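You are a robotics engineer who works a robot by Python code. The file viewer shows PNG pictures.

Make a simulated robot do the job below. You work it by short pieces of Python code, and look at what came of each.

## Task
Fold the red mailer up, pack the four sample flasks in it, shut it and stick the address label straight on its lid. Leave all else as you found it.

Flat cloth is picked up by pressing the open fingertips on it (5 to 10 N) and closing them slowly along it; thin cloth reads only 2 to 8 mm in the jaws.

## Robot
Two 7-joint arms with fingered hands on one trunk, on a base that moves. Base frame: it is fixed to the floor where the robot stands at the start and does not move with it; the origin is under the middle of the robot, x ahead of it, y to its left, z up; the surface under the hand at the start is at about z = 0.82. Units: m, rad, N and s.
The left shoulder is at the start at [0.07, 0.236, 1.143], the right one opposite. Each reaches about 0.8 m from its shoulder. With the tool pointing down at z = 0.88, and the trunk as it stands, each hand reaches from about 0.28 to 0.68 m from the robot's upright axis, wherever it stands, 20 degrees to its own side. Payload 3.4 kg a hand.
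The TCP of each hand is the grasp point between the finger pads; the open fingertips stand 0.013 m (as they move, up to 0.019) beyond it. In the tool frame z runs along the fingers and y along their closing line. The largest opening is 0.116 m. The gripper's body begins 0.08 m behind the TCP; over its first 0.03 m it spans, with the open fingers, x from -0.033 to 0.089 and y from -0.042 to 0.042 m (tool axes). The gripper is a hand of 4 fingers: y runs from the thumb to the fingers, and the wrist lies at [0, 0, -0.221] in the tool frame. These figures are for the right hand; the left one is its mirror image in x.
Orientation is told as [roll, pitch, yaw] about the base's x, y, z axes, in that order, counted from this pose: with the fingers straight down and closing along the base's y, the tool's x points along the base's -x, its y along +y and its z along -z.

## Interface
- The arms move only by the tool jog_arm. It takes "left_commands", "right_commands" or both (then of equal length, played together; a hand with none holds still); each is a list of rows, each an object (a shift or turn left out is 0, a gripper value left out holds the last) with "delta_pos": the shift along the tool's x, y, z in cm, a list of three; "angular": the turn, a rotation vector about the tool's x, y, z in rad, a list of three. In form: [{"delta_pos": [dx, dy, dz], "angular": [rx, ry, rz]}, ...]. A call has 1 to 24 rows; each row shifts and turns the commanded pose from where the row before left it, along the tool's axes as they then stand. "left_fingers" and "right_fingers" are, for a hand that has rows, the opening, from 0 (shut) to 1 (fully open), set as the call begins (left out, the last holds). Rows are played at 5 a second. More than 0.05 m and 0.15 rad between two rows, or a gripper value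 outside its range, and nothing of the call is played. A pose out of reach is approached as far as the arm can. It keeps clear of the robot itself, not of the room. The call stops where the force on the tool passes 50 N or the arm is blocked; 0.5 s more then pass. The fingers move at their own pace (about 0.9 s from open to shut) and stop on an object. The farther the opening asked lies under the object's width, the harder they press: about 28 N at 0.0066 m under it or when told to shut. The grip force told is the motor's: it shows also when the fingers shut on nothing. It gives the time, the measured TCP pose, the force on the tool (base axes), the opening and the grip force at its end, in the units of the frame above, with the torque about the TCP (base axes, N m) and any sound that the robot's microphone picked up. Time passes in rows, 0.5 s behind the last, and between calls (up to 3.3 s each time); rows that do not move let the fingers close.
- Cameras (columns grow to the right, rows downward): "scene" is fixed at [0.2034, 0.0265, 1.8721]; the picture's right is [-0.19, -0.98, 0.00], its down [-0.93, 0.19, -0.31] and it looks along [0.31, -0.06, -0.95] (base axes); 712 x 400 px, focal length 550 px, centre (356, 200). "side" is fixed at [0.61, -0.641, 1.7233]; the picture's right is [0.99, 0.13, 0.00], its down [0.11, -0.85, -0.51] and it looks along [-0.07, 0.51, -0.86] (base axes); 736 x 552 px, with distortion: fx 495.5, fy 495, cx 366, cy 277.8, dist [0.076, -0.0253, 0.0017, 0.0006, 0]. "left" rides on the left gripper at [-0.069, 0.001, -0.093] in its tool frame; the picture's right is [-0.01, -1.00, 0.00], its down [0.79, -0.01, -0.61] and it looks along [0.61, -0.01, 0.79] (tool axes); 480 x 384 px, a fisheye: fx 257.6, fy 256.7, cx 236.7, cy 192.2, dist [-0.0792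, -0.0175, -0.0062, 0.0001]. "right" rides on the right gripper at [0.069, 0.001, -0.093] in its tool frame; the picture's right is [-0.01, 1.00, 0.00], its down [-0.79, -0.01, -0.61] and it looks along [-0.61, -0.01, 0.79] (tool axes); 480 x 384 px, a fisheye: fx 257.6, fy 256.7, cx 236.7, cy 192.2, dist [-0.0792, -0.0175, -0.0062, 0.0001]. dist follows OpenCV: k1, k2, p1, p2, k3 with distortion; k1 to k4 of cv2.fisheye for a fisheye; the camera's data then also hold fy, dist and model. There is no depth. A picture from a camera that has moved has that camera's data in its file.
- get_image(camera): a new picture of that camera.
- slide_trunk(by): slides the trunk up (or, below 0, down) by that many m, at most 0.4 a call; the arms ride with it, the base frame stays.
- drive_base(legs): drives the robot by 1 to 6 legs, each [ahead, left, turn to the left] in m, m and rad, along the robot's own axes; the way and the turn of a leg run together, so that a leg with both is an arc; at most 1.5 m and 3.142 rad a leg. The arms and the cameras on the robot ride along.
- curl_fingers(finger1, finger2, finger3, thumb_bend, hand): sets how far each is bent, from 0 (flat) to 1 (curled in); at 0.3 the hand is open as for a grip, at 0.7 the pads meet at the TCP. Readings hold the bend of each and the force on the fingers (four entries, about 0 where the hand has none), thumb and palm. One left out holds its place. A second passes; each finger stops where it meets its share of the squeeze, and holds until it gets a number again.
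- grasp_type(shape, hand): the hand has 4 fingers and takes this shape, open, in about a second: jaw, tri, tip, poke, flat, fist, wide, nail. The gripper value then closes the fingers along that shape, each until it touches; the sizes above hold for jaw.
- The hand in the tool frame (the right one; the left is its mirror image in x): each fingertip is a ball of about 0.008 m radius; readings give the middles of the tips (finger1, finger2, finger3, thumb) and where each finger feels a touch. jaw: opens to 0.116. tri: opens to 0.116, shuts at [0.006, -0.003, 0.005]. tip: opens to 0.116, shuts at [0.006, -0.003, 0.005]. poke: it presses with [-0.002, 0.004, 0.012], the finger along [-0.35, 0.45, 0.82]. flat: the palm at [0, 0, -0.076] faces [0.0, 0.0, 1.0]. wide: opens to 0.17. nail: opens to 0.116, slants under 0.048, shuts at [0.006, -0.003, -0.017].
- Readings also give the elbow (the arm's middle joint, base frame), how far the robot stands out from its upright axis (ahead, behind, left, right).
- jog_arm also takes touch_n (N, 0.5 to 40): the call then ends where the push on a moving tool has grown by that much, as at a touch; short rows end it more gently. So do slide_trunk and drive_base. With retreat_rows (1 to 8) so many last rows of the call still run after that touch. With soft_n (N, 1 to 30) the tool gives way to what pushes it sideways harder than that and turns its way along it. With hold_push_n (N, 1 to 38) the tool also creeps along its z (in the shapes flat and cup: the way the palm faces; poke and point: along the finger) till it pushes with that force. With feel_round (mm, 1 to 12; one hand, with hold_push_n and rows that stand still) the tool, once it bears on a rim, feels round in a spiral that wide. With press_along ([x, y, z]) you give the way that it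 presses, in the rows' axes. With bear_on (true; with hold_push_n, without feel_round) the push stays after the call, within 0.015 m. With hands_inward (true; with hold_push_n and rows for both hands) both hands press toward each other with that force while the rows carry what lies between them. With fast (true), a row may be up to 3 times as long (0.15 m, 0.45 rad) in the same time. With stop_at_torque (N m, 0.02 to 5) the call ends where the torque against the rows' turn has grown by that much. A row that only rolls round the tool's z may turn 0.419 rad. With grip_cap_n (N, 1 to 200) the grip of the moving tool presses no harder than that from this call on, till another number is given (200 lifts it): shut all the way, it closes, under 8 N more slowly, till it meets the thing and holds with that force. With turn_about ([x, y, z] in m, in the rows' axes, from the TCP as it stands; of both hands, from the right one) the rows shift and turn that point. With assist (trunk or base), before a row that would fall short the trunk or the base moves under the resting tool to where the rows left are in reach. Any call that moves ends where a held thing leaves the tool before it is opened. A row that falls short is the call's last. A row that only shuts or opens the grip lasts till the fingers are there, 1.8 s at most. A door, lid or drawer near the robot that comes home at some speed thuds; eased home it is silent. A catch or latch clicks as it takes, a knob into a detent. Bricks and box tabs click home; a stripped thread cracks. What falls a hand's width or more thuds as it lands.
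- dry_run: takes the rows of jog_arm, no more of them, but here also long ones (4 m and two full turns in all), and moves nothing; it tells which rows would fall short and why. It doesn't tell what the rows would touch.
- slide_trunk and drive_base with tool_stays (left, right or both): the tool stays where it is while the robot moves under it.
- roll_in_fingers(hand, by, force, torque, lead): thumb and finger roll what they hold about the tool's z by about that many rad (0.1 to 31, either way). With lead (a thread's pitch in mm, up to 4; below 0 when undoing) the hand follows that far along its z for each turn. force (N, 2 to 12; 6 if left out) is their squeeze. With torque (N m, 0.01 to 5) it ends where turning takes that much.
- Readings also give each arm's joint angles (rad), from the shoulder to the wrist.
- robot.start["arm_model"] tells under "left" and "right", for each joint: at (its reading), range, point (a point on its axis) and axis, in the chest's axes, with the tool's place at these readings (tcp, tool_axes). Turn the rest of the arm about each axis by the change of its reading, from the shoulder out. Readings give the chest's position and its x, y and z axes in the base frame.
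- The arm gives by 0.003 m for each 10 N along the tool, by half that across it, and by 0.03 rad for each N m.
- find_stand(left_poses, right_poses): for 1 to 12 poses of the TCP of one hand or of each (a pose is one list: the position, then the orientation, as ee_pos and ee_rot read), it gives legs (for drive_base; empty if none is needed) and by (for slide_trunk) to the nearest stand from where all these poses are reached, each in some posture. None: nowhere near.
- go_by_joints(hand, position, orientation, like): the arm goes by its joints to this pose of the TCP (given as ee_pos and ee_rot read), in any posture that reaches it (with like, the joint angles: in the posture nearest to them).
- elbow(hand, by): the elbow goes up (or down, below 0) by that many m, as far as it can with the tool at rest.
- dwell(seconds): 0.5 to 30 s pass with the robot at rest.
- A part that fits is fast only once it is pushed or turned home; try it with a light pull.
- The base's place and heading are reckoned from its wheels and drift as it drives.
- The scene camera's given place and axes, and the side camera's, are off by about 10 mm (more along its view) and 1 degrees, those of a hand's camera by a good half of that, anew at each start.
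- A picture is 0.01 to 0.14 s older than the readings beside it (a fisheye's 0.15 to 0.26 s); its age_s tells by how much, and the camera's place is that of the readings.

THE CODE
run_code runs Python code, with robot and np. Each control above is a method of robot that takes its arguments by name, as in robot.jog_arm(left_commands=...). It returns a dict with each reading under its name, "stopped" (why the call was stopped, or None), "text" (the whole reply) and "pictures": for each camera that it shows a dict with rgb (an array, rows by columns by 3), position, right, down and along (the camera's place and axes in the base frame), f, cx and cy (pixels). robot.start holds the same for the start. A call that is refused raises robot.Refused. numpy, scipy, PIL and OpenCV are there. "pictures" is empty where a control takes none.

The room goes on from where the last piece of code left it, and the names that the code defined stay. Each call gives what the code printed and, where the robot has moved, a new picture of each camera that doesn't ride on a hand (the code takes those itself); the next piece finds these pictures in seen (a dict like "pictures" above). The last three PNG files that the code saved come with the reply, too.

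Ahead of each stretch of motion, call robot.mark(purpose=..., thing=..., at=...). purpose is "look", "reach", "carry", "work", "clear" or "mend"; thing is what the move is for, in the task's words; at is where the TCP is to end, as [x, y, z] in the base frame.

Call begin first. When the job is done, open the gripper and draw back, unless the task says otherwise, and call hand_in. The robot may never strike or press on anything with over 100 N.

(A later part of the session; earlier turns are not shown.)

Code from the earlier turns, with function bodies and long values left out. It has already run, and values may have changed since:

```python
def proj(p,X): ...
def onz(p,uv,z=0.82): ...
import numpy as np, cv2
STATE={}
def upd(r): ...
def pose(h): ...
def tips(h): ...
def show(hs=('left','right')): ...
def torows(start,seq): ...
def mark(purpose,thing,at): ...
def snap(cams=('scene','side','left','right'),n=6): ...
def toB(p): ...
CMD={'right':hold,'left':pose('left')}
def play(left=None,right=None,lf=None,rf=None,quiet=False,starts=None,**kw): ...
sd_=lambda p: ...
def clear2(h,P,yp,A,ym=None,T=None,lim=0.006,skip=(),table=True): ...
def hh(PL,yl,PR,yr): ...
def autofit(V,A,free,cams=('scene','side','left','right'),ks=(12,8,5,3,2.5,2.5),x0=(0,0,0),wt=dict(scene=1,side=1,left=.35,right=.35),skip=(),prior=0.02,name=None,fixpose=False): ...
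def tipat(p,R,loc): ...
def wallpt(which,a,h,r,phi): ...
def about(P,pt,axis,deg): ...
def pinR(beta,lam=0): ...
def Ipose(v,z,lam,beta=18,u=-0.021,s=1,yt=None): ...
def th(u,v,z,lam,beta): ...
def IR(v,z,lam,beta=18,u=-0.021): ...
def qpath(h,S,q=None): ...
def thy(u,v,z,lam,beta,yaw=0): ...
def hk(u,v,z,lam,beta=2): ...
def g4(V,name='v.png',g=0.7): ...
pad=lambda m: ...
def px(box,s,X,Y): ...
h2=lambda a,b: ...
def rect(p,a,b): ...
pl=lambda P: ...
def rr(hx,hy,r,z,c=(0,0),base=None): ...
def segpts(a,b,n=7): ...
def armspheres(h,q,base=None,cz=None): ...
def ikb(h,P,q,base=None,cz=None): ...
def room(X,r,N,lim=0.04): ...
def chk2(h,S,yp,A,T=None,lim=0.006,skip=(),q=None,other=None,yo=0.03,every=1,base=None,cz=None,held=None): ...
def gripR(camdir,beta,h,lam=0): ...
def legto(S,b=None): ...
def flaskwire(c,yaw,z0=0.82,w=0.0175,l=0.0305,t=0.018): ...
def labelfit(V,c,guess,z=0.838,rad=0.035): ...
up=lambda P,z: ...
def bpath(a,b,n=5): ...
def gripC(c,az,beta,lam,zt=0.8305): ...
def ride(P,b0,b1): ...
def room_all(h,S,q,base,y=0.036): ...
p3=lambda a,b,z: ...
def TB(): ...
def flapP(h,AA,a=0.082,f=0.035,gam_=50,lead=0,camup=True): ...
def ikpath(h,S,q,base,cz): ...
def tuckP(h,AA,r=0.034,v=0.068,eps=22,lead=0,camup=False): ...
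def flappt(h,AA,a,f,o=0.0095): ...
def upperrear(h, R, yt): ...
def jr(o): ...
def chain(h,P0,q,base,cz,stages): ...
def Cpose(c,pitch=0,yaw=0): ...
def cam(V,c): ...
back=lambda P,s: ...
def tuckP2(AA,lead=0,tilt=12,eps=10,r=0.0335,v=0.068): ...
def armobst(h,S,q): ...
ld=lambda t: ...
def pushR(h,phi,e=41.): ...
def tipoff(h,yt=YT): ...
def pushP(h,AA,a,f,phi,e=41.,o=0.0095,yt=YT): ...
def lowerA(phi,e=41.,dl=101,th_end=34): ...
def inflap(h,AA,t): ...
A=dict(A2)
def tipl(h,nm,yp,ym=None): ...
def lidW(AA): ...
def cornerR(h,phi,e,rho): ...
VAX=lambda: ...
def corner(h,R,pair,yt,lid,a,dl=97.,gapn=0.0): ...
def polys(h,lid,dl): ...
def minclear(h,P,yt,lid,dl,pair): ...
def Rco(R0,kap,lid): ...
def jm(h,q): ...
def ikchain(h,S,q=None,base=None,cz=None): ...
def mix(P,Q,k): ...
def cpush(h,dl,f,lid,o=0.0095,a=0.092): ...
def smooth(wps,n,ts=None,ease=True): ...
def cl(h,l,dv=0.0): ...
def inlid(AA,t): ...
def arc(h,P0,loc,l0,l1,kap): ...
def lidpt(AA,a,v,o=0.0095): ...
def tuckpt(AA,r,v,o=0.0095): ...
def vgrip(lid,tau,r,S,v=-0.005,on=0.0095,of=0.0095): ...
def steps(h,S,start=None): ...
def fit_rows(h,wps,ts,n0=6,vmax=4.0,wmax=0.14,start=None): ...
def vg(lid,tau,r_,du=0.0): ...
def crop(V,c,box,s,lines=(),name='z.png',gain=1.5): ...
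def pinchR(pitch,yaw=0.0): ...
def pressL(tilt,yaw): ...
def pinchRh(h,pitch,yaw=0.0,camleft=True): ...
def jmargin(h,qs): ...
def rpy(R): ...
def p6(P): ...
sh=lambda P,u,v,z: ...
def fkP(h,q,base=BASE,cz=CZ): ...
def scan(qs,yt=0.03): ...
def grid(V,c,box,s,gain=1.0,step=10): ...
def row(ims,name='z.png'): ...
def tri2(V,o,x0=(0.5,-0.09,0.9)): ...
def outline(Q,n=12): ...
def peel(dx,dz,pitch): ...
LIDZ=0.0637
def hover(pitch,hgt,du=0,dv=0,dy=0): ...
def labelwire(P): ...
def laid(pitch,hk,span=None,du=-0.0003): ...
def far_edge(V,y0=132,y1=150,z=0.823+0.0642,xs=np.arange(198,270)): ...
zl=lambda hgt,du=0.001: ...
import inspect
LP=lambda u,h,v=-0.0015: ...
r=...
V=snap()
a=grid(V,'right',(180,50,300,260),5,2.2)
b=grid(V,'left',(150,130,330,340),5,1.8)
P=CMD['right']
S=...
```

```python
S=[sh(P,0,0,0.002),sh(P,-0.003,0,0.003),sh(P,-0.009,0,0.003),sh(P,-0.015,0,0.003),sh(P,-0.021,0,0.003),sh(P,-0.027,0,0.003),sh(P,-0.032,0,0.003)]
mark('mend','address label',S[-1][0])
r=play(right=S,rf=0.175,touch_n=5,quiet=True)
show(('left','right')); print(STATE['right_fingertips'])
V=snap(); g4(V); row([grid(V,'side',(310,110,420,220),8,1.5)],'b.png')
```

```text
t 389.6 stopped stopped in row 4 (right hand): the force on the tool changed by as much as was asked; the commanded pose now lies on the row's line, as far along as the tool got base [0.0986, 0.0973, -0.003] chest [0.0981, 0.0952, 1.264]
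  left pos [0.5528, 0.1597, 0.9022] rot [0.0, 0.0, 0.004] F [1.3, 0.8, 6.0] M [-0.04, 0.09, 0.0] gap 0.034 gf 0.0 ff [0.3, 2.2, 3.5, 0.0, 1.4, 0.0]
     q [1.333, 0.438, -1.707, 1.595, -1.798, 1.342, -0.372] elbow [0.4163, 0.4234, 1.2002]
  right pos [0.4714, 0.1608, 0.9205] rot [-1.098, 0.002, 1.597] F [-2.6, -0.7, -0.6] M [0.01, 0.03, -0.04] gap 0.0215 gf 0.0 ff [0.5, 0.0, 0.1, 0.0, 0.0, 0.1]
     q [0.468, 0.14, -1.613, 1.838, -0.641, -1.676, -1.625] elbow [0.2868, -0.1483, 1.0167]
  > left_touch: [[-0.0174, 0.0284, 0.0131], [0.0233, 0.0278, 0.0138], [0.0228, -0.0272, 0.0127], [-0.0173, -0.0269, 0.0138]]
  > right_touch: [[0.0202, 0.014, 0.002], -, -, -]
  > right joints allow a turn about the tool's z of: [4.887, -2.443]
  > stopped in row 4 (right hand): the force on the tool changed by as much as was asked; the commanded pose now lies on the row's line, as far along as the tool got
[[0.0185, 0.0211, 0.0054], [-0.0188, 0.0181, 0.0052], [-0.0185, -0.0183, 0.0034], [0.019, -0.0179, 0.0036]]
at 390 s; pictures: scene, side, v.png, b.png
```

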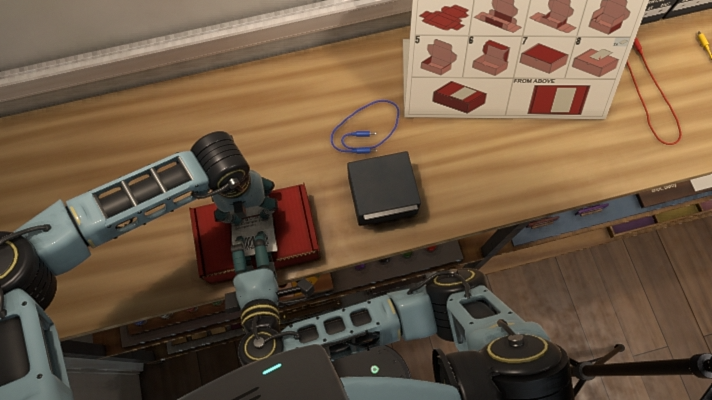

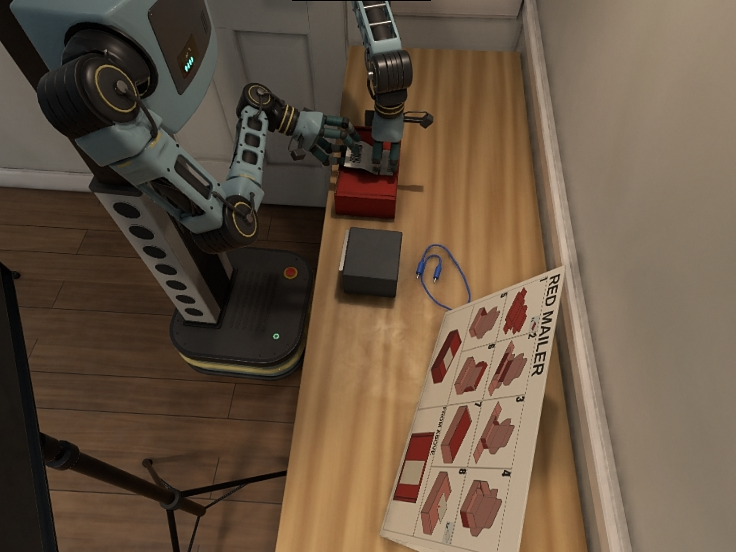

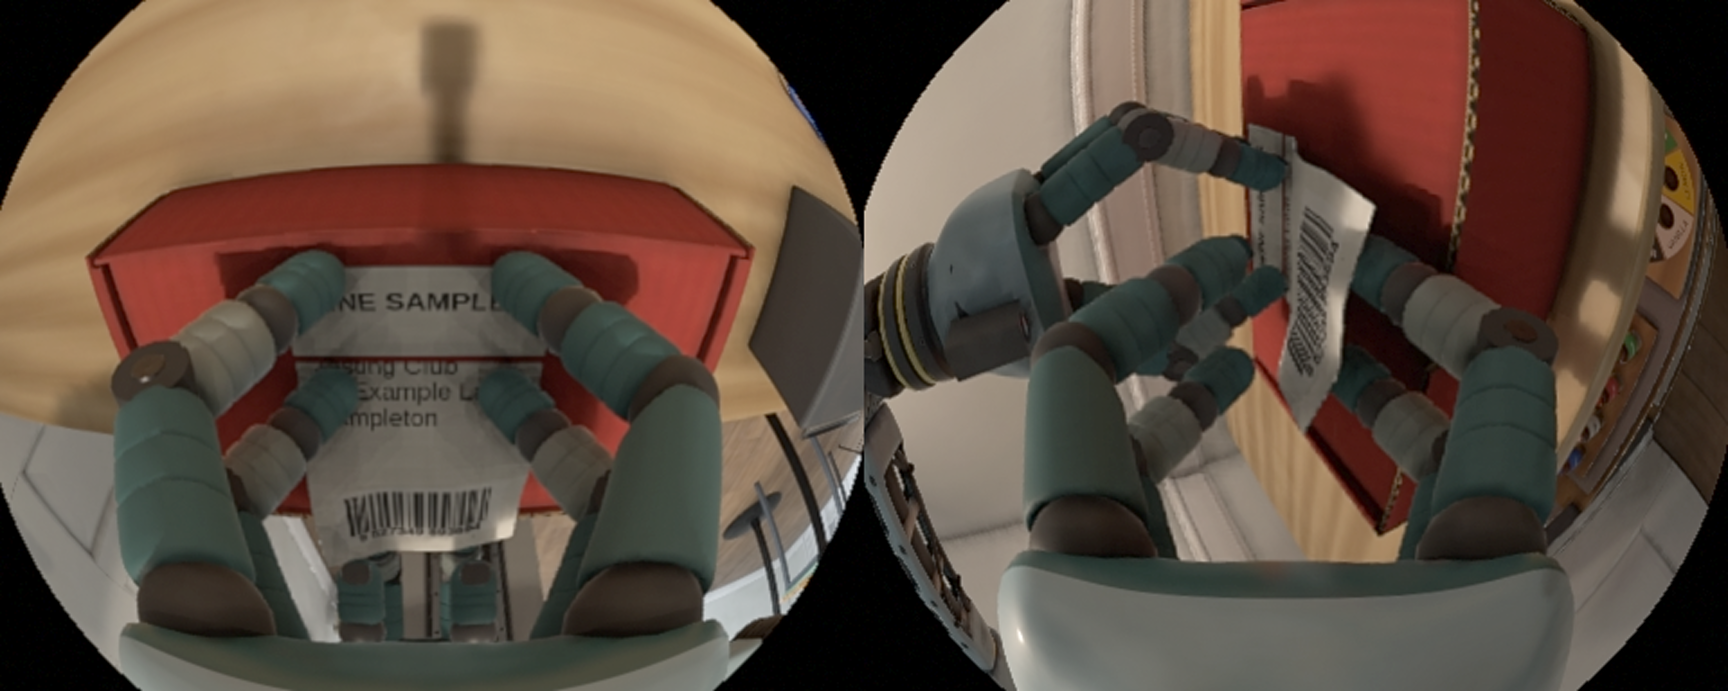

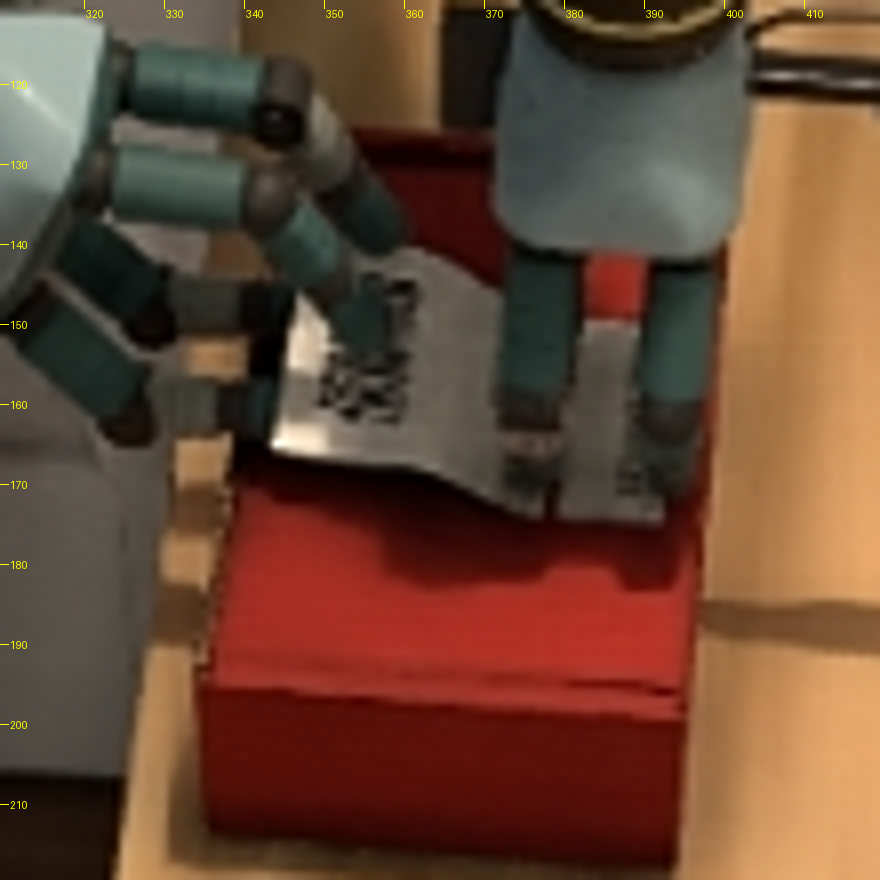

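```python
a=grid(V,'right',(190,50,320,260),5,2.2); b=grid(V,'left',(150,120,330,340),5,1.8)
row([a,b],'a.png')
x2,T,A2=autofit(V,A,[],x0=np.zeros(3),name='b.png')
far_edge(V,140,156)
print((np.array([toB(t) for t in tips('right')])*1000).round(1)); print(r['text'])
```

```text
pose [-0.0005 -0.0004  0.0102] {} n 964 med 0.55
far edge: slope deg -0.05 u 55.3
[[-47.3 -16.6  76.3]
 [-46.8  20.7  79. ]
 [-31.8  20.7 112.2]
 [-31.1 -16.8 111.8]]
t: 389.6
left_ee_pos: [0.5528, 0.1597, 0.9022]
left_ee_rot: [0.0, 0.0, 0.004]
left_wrist_force: [1.3, 0.8, 6.0]
left_still pressing with: 9
left_moment: [-0.04, 0.09, 0.0]
left_finger_gap: 0.034
left_grasp_force: 0.0
left_shape: wide
left_bend: [0.58, 0.58, 0.59, 0.58]
left_finger forces: [0.3, 2.2, 3.5, 0.0, 1.4, 0.0]
left_fingertips: [[-0.0188, 0.0257, 0.0055], [0.0192, 0.0253, 0.0052], [0.0198, -0.0251, 0.0038], [-0.0177, -0.0249, 0.0051]]
left_touch: [[-0.0174, 0.0284, 0.0131], [0.0233, 0.0278, 0.0138], [0.0228, -0.0272, 0.0127], [-0.0173, -0.0269, 0.0138]]
left_joint angles: [1.333, 0.438, -1.707, 1.595, -1.798, 1.342, -0.372]
left_elbow: [0.4163, 0.4234, 1.2002]
right_ee_pos: [0.4714, 0.1608, 0.9205]
right_ee_rot: [-1.098, 0.002, 1.597]
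right_wrist_force: [-2.6, -0.7, -0.6]
right_moment: [0.01, 0.03, -0.04]
right_finger_gap: 0.0215
right_grasp_force: 0.0
right_shape: jaw
right_bend: [0.61, 0.63, 0.63, 0.63]
right_finger forces: [0.5, 0.0, 0.1, 0.0, 0.0, 0.1]
right_fingertips: [[0.0185, 0.0211, 0.0054], [-0.0188, 0.0181, 0.0052], [-0.0185, -0.0183, 0.0034], [0.019, -0.0179, 0.0036]]
right_touch: [[0.0202, 0.014, 0.002], -, -, -]
right_joint angles: [0.468, 0.14, -1.613, 1.838, -0.641, -1.676, -1.625]
right_elbow: [0.2868, -0.1483, 1.0167]
right joints allow a turn about the tool's z of: [4.887, -2.443]
trunk travel left (down, up): [-0.77, 0.17]
robot x, y, heading: [0.0986, 0.0973, -0.003]
stands out: [0.552, 0.263, 0.392, 0.304]
chest position: [0.0981, 0.0952, 1.264]
chest axes: [[1.0, 0.0023, -0.0016], [-0.0023, 1.0, -0.0004], [0.0016, 0.0004, 1.0]]
stopped in row 4 (right hand): the force on the tool changed by as much as was asked; the commanded pose now lies on the row's line, as far along as the tool got
at 390 s; pictures: a.png, b.png, h_b.png
```

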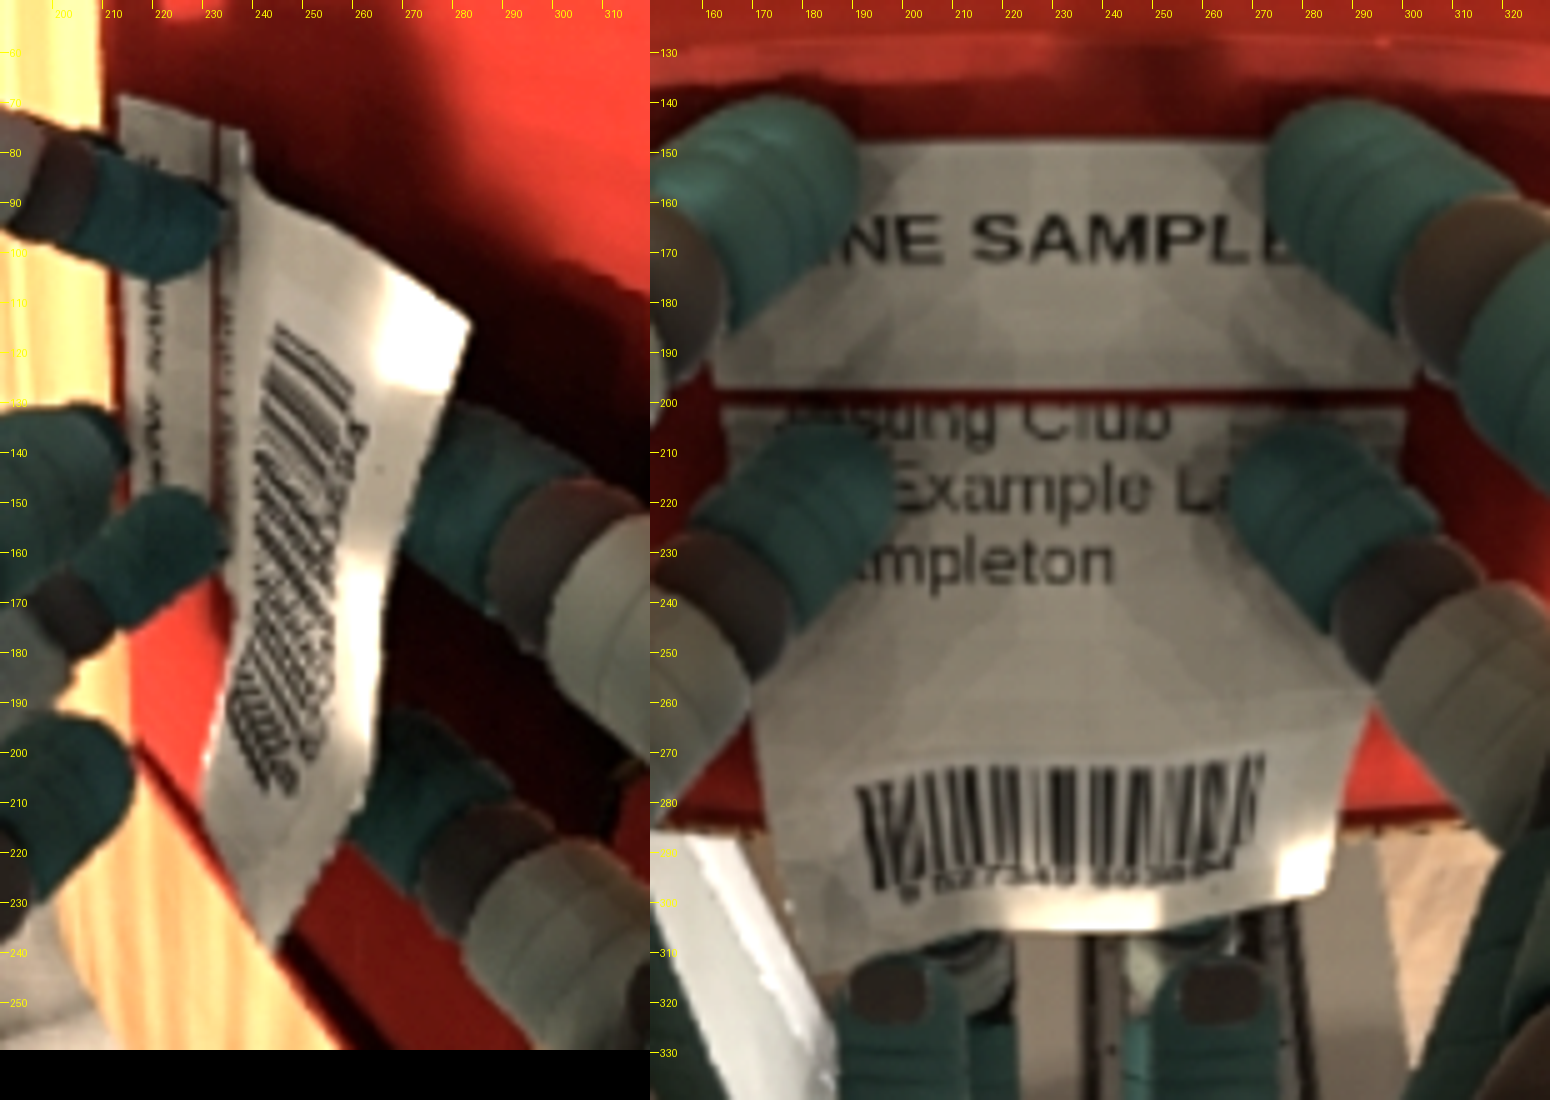

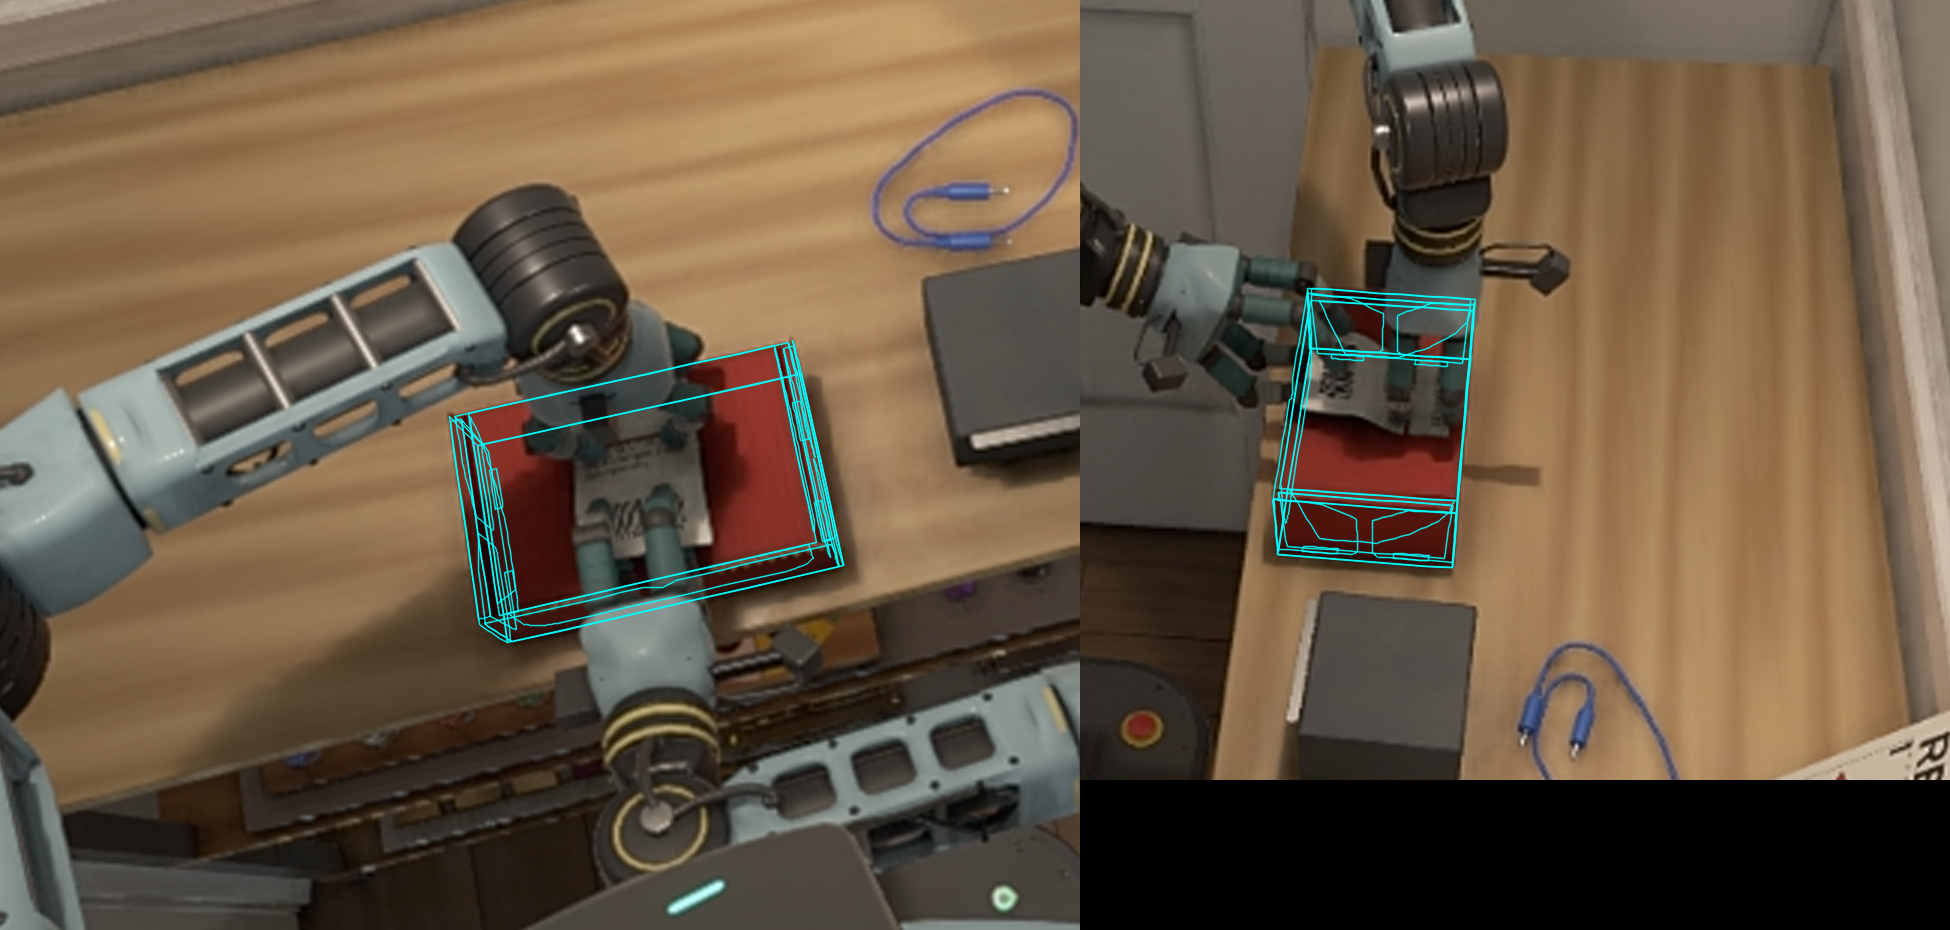

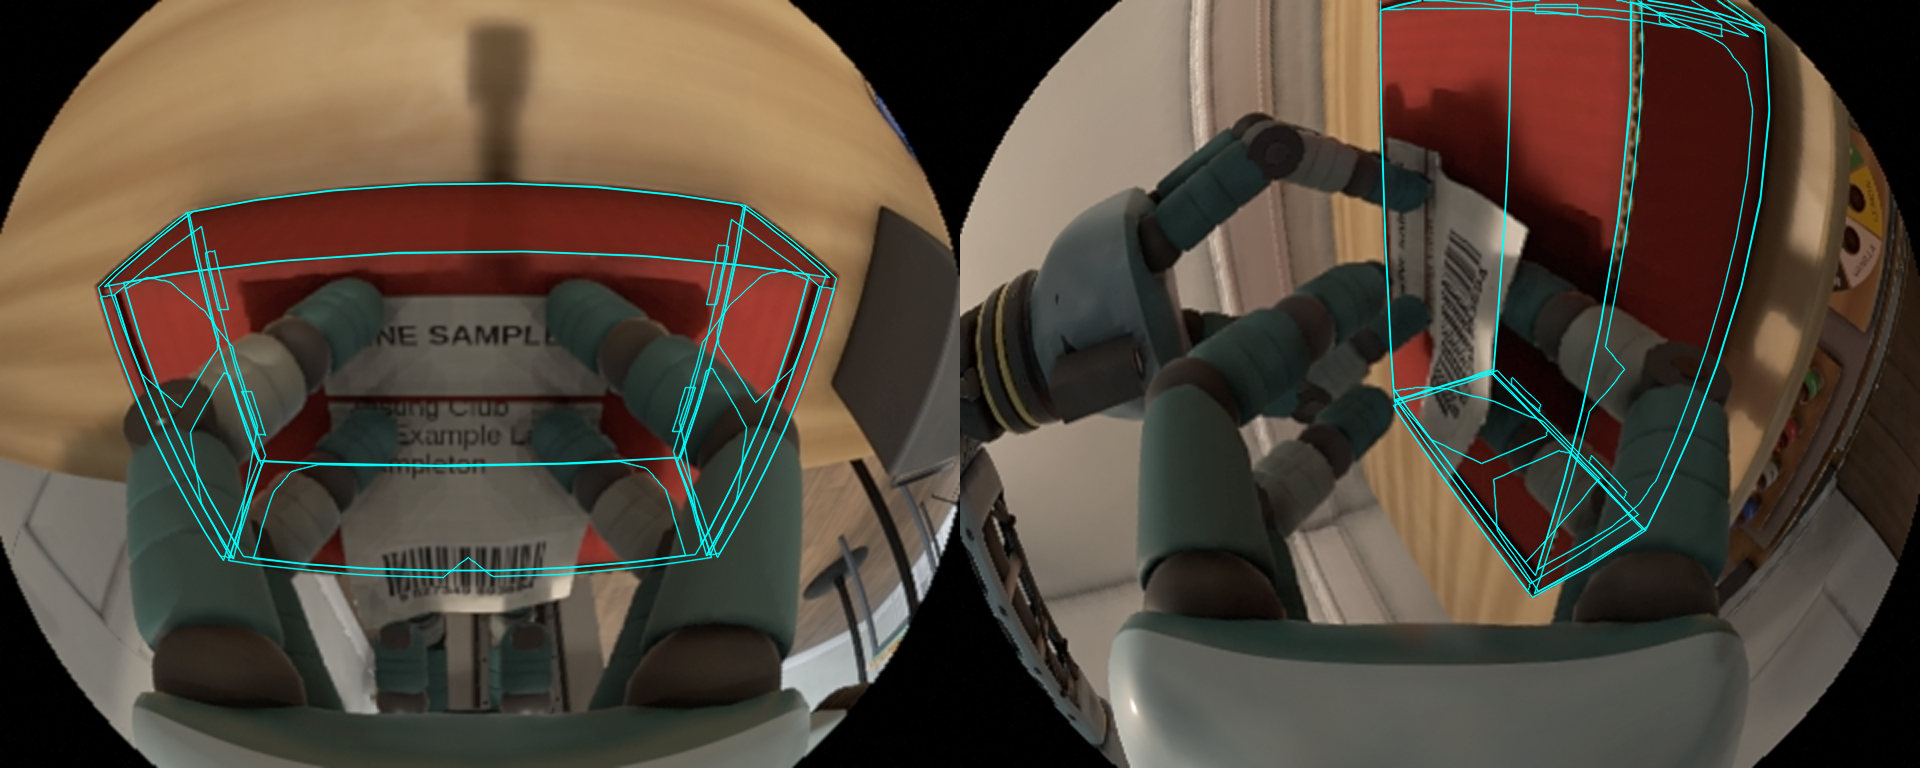

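```python
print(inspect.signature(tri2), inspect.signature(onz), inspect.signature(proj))
def onv(V,c,uv,v):
    C=cam(V,c); p0=toB(np.array(C['position'])); p1=toB(onz(C,uv,0.823+0.0637)); 
    k=(v-p0[1])/(p1[1]-p0[1]); q=p0+(p1-p0)*k; return (np.array([q[0],q[1],q[2]-LIDZ])*1000).round(1)
for uv in [(213.5,68.5),(232,74),(238.5,76),(238.5,82),(241,88),(250,93),(260,98),(272,107),(283.5,115)]:
    try: print(uv,onv(V,'right',uv,-0.0385))
    except Exception as e: print(uv,e)
for nm,a_,b_ in [('near R',(283.5,115),(284.5,297)),('near L',(244,240),(177,313.5))]:
    try:
        t=tri2(V,'right',a_,'left',b_); print(nm,t)
    except Exception as e: print(e)
for uv in [(162,197),(302,197),(163,200.5),(301,200.5),(230,147.5)]: print(uv,(toB(onz(cam(V,'left'),uv,0.823+0.0642))*1000).round(1))
a=grid(V,'right',(205,60,295,180),9,2.2); b=grid(V,'side',(335,135,400,185),14,2.0); row([a,b],'a.png')
```

```text
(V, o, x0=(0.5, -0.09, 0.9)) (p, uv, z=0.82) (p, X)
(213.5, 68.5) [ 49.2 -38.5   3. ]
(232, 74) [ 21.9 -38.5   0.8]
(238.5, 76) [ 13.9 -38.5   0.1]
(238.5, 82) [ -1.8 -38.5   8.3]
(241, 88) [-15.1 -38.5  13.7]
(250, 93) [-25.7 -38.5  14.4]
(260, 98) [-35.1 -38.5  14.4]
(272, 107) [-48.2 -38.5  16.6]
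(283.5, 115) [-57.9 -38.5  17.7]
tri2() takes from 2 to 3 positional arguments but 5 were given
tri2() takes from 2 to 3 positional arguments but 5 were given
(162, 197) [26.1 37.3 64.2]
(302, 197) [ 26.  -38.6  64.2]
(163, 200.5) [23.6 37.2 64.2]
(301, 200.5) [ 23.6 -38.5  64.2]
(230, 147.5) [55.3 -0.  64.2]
at 390 s; pictures: a.png
```

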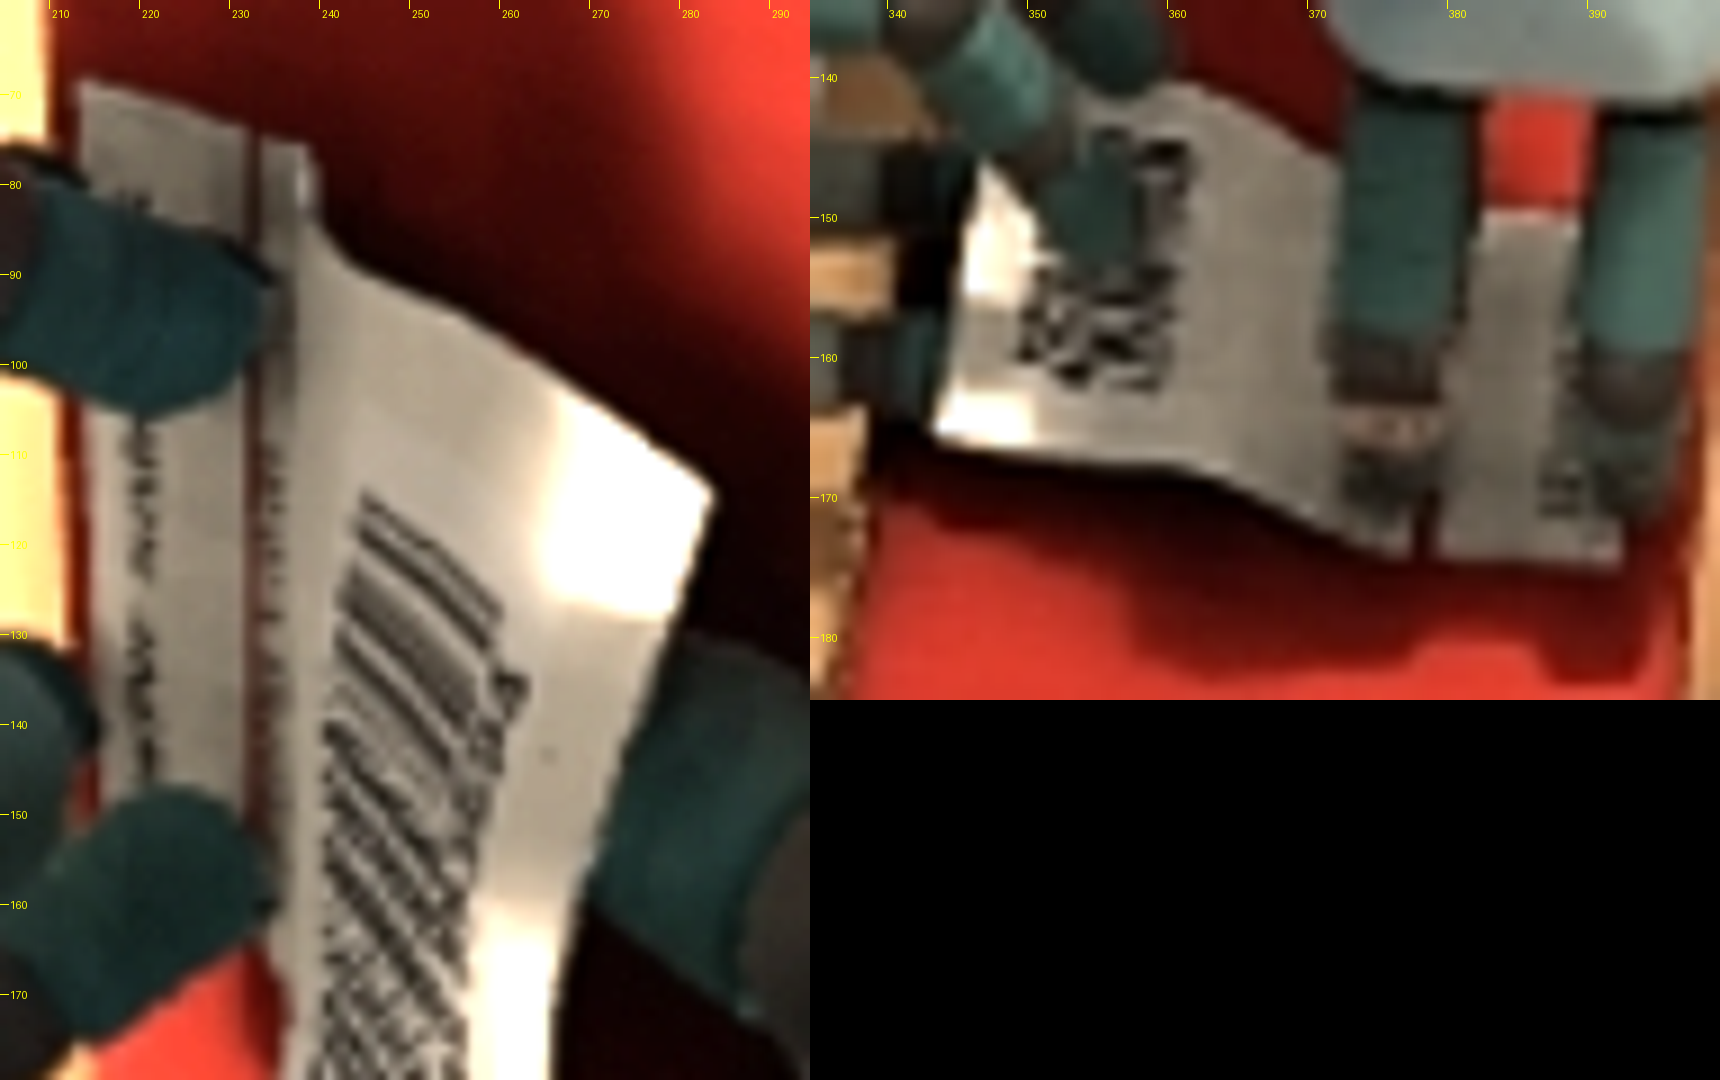

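```python
r=upd(robot.dwell(seconds=1.0)); print(r['text'])
V=snap(); g4(V)
```

```text
t: 390.7
left_ee_pos: [0.5528, 0.1601, 0.9018]
left_ee_rot: [0.0, -0.002, 0.004]
left_wrist_force: [-0.3, 1.3, 8.9]
left_mean force: [0.93, 0.25, 7.69]
left_still pressing with: 9
left_moment: [-0.02, -0.11, 0.07]
left_finger_gap: 0.0344
left_grasp_force: 0.0
left_shape: wide
left_bend: [0.58, 0.59, 0.58, 0.58]
left_finger forces: [4.0, 0.0, 0.4, 0.0, 3.9, 0.0]
left_fingertips: [[-0.0189, 0.0248, 0.0035], [0.0192, 0.0255, 0.0042], [0.019, -0.025, 0.005], [-0.0189, -0.0254, 0.0042]]
left_touch: [[-0.017, 0.0271, 0.0133], -, [0.0242, -0.027, 0.0144], [-0.0162, -0.0278, 0.0132]]
left_joint angles: [1.333, 0.44, -1.709, 1.597, -1.801, 1.34, -0.37]
left_elbow: [0.4163, 0.4234, 1.2002]
right_ee_pos: [0.4738, 0.1593, 0.9197]
right_ee_rot: [-1.098, 0.002, 1.597]
right_wrist_force: [-0.3, 0.5, 0.7]
right_mean force: [-0.9, -0.23, 0.0]
right_moment: [0.01, -0.02, 0.03]
right_finger_gap: 0.02
right_grasp_force: 0.1
right_shape: jaw
right_bend: [0.63, 0.63, 0.63, 0.63]
right_finger forces: [0.8, 0.1, 0.0, 0.0, 0.1, 0.0]
right_fingertips: [[0.0187, 0.0178, 0.0047], [-0.0188, 0.0181, 0.0052], [-0.0185, -0.0183, 0.0034], [0.019, -0.0179, 0.0036]]
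right_touch: [[0.0202, 0.0115, 0.0077], -, -, -]
right_joint angles: [0.469, 0.138, -1.613, 1.833, -0.641, -1.674, -1.623]
right_elbow: [0.2918, -0.1513, 1.0169]
trunk travel left (down, up): [-0.77, 0.17]
robot x, y, heading: [0.0986, 0.0973, -0.003]
stands out: [0.552, 0.263, 0.393, 0.303]
chest position: [0.0979, 0.0952, 1.2641]
chest axes: [[1.0, 0.0024, -0.0014], [-0.0024, 1.0, -0.0004], [0.0014, 0.0004, 1.0]]
at 391 s; pictures: scene, side, v.png
```

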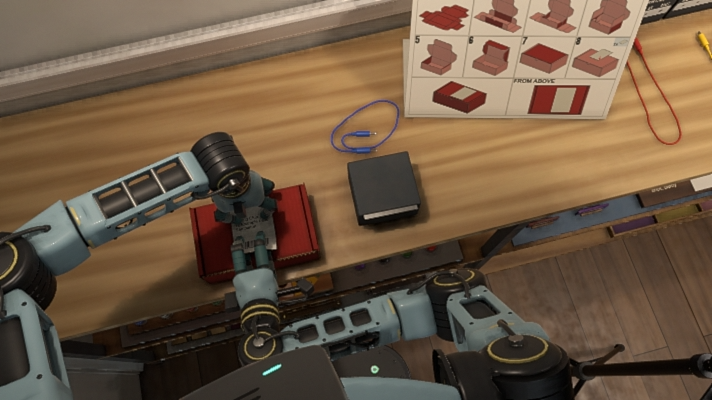

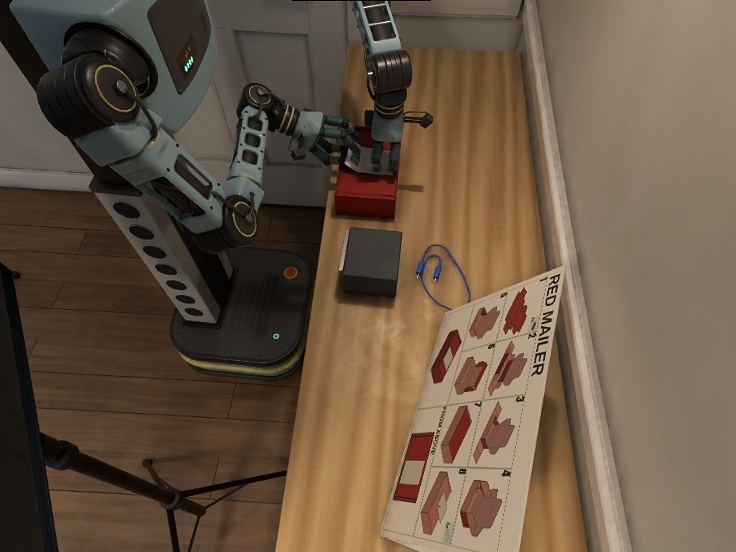

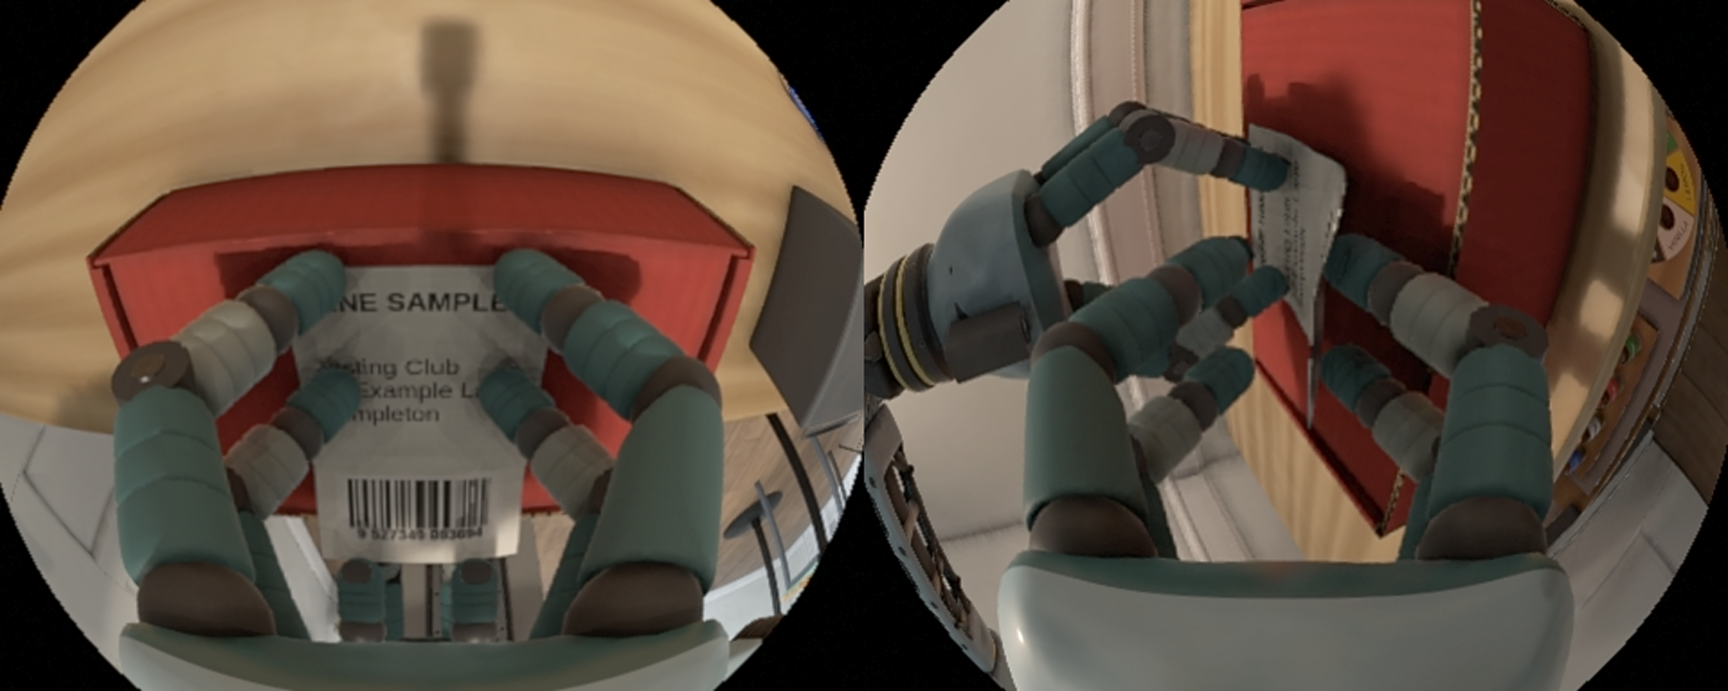

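```python
a=grid(V,'right',(205,60,295,250),6,2.2); b=grid(V,'side',(335,135,400,185),14,2.0); row([a,b],'a.png')
far_edge(V,140,156)
print((np.array([toB(t) for t in tips('right')])*1000).round(1))
```

```text
far edge: slope deg -0.6 u 56.6
[[-44.  -18.3  78.7]
 [-44.4  19.2  78.2]
 [-29.4  19.2 111.4]
 [-28.8 -18.3 111. ]]
at 391 s; pictures: a.png
```

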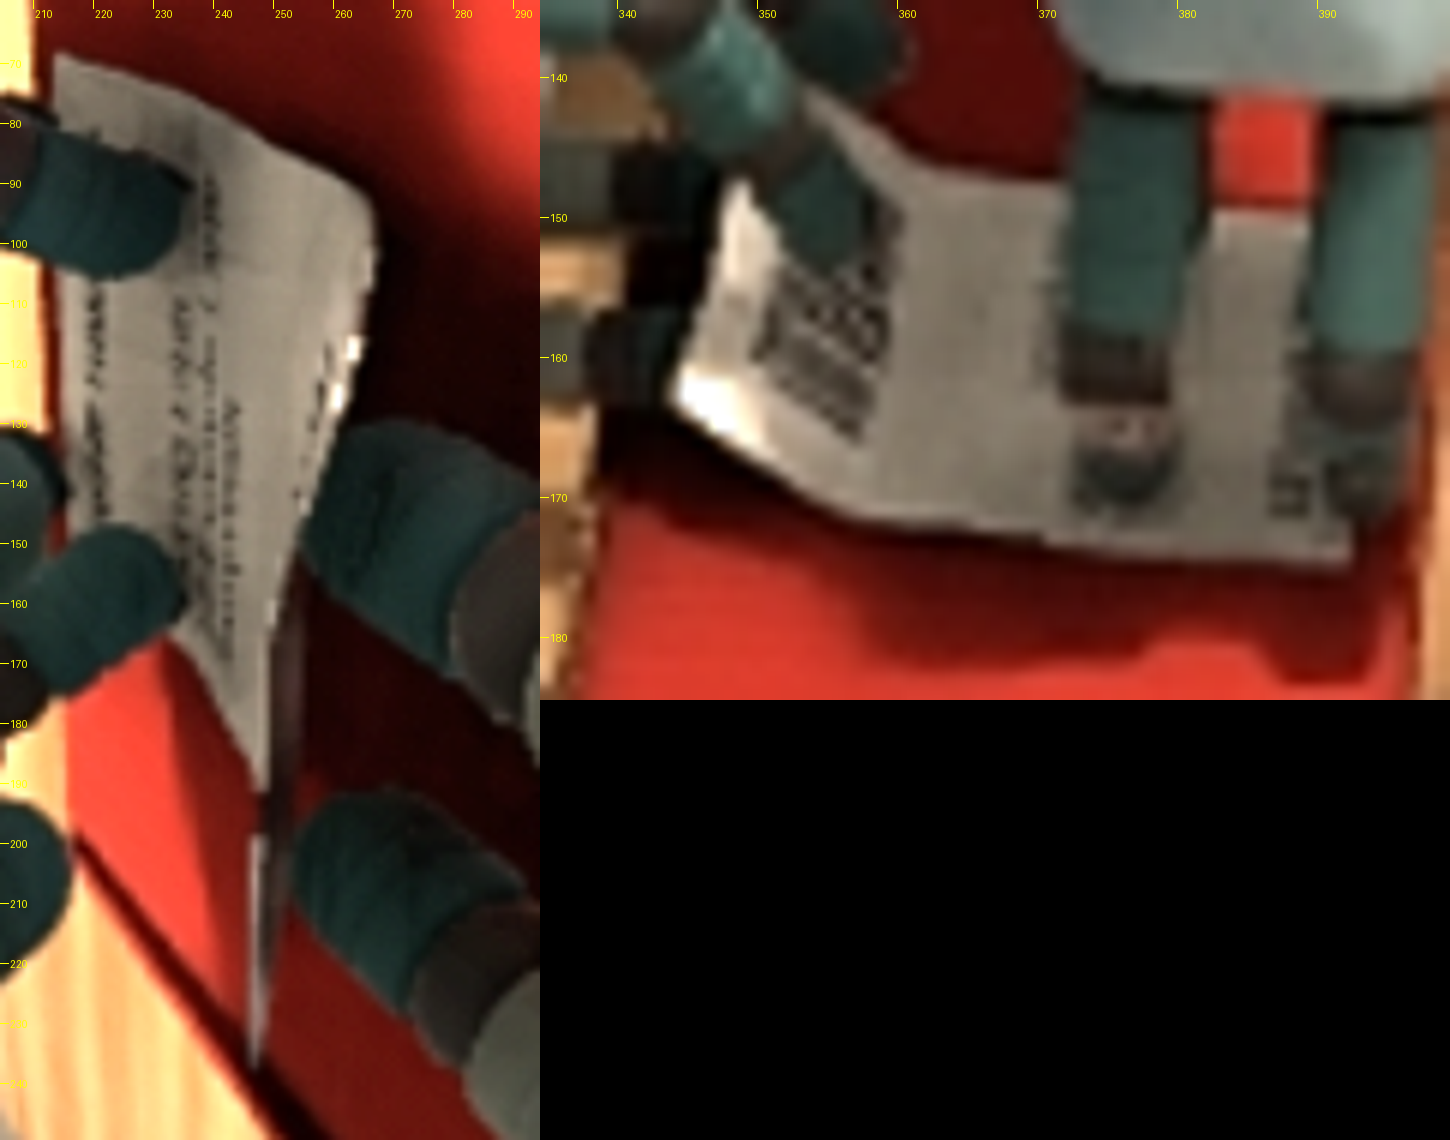

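```python
CMD['right']=pose('right'); P=CMD['right']
c=toB(tips('right')[0]); print(c)
def peel(deg,du,dz=0.0): return sh(about(P,(c[0],0,c[2]),(0,1,0),deg),du,0,dz)
for deg in (25,30,35,40):
    Q=peel(deg,-0.006); print(deg,(toB(Q[0])*1000).round(1),np.degrees(np.arcsin(-Q[1][2,2])).round(1),hh(pose('left'),0.025,Q,0.018),clear2('right',Q,0.018,A,lim=0.008))
S=[peel(4,-0.001),peel(11,-0.0025),peel(18,-0.004),peel(25,-0.0055),peel(31,-0.007),peel(35,-0.009),peel(36,-0.012),peel(36,-0.016),peel(36,-0.020),peel(36,-0.024),peel(36,-0.028),peel(36,-0.032)]
print(steps('right',S))
print(robot.dry_run(right_commands=torows(CMD['right'],S))['text'][:400])
chk2('right',S,0.018,A,lim=0.005,other=[pose('left')]*len(S),yo=0.025)
```

```text
[-0.04403932 -0.01834195  0.07874985]
25 [-39.2   0.5  93.5] 52.1 block/thp:15 f1t-lid:7 f2t-lid:7
30 [-38.    0.5  92.5] 57.1 block/f3p:13 f1t-lid:7 f2t-lid:7
35 [-36.8   0.5  91.4] 62.1 block/f3p:11 f1t-lid:7 f2t-lid:8
40 [-35.7   0.5  90.2] 67.1 block/f3p:10 f1t-lid:7 f2t-lid:8
(np.float64(0.4), np.float64(0.122))
every row is in reach
right fingertips at the last pose, as now bent (base frame): [[0.437, 0.142, 0.901], [0.436, 0.18, 0.901], [0.468, 0.18, 0.918], [0.469, 0.142, 0.918]]
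0 [0.474 0.159 0.919] e0 j [ 1.85 -0.56 -1.67 -1.67] el [ 0.29 -0.15  1.02] |  |   | block/thp:31
1 [0.475 0.159 0.919] e0 j [ 1.88 -0.43 -1.68 -1.73] el [ 0.29 -0.15  1.02] |  |   | block/thp:25
2 [0.475 0.159 0.918] e0 j [ 1.9  -0.29 -1.71 -1.8 ] el [ 0.29 -0.14  1.02] |  |   | block/thp:19
3 [0.476 0.159 0.916] e0 j [ 1.89 -0.17 -1.73 -1.86] el [ 0.29 -0.14  1.02] |  |   | block/thp:15
4 [0.476 0.159 0.915] e0 j [ 1.87 -0.06 -1.76 -1.91] el [ 0.3  -0.13  1.02] |  |   | block/f3p:13
5 [0.474 0.159 0.914] e0 j [ 1.86  0.01 -1.79 -1.94] el [ 0.3  -0.13  1.02] |  |   | block/f3p:13
6 [0.472 0.159 0.914] e0 j [ 1.86  0.02 -1.8  -1.94] el [ 0.3  -0.13  1.02] |  |   | block/f3p:15
7 [0.468 0.159 0.914] e0 j [ 1.87  0.01 -1.8  -1.94] el [ 0.3  -0.13  1.02] |  |   | block/f3p:17
8 [0.464 0.159 0.914] e0 j [ 1.88  0.01 -1.81 -1.93] el [ 0.29 -0.13  1.02] |  |   | block/thp:20
9 [0.46  0.159 0.914] e0 j [ 1.89  0.   -1.81 -1.93] el [ 0.29 -0.13  1.02] |  |   | block/thp:22
10 [0.456 0.159 0.914] e0 j [ 1.9  -0.   -1.82 -1.92] el [ 0.29 -0.13  1.02] |  |   | block/thp:25
11 [0.452 0.159 0.914] e0 j [ 1.91 -0.01 -1.83 -1.92] el [ 0.29 -0.13  1.02] |  |   | block/thp:28
at 391 s; pictures: scene, side
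```

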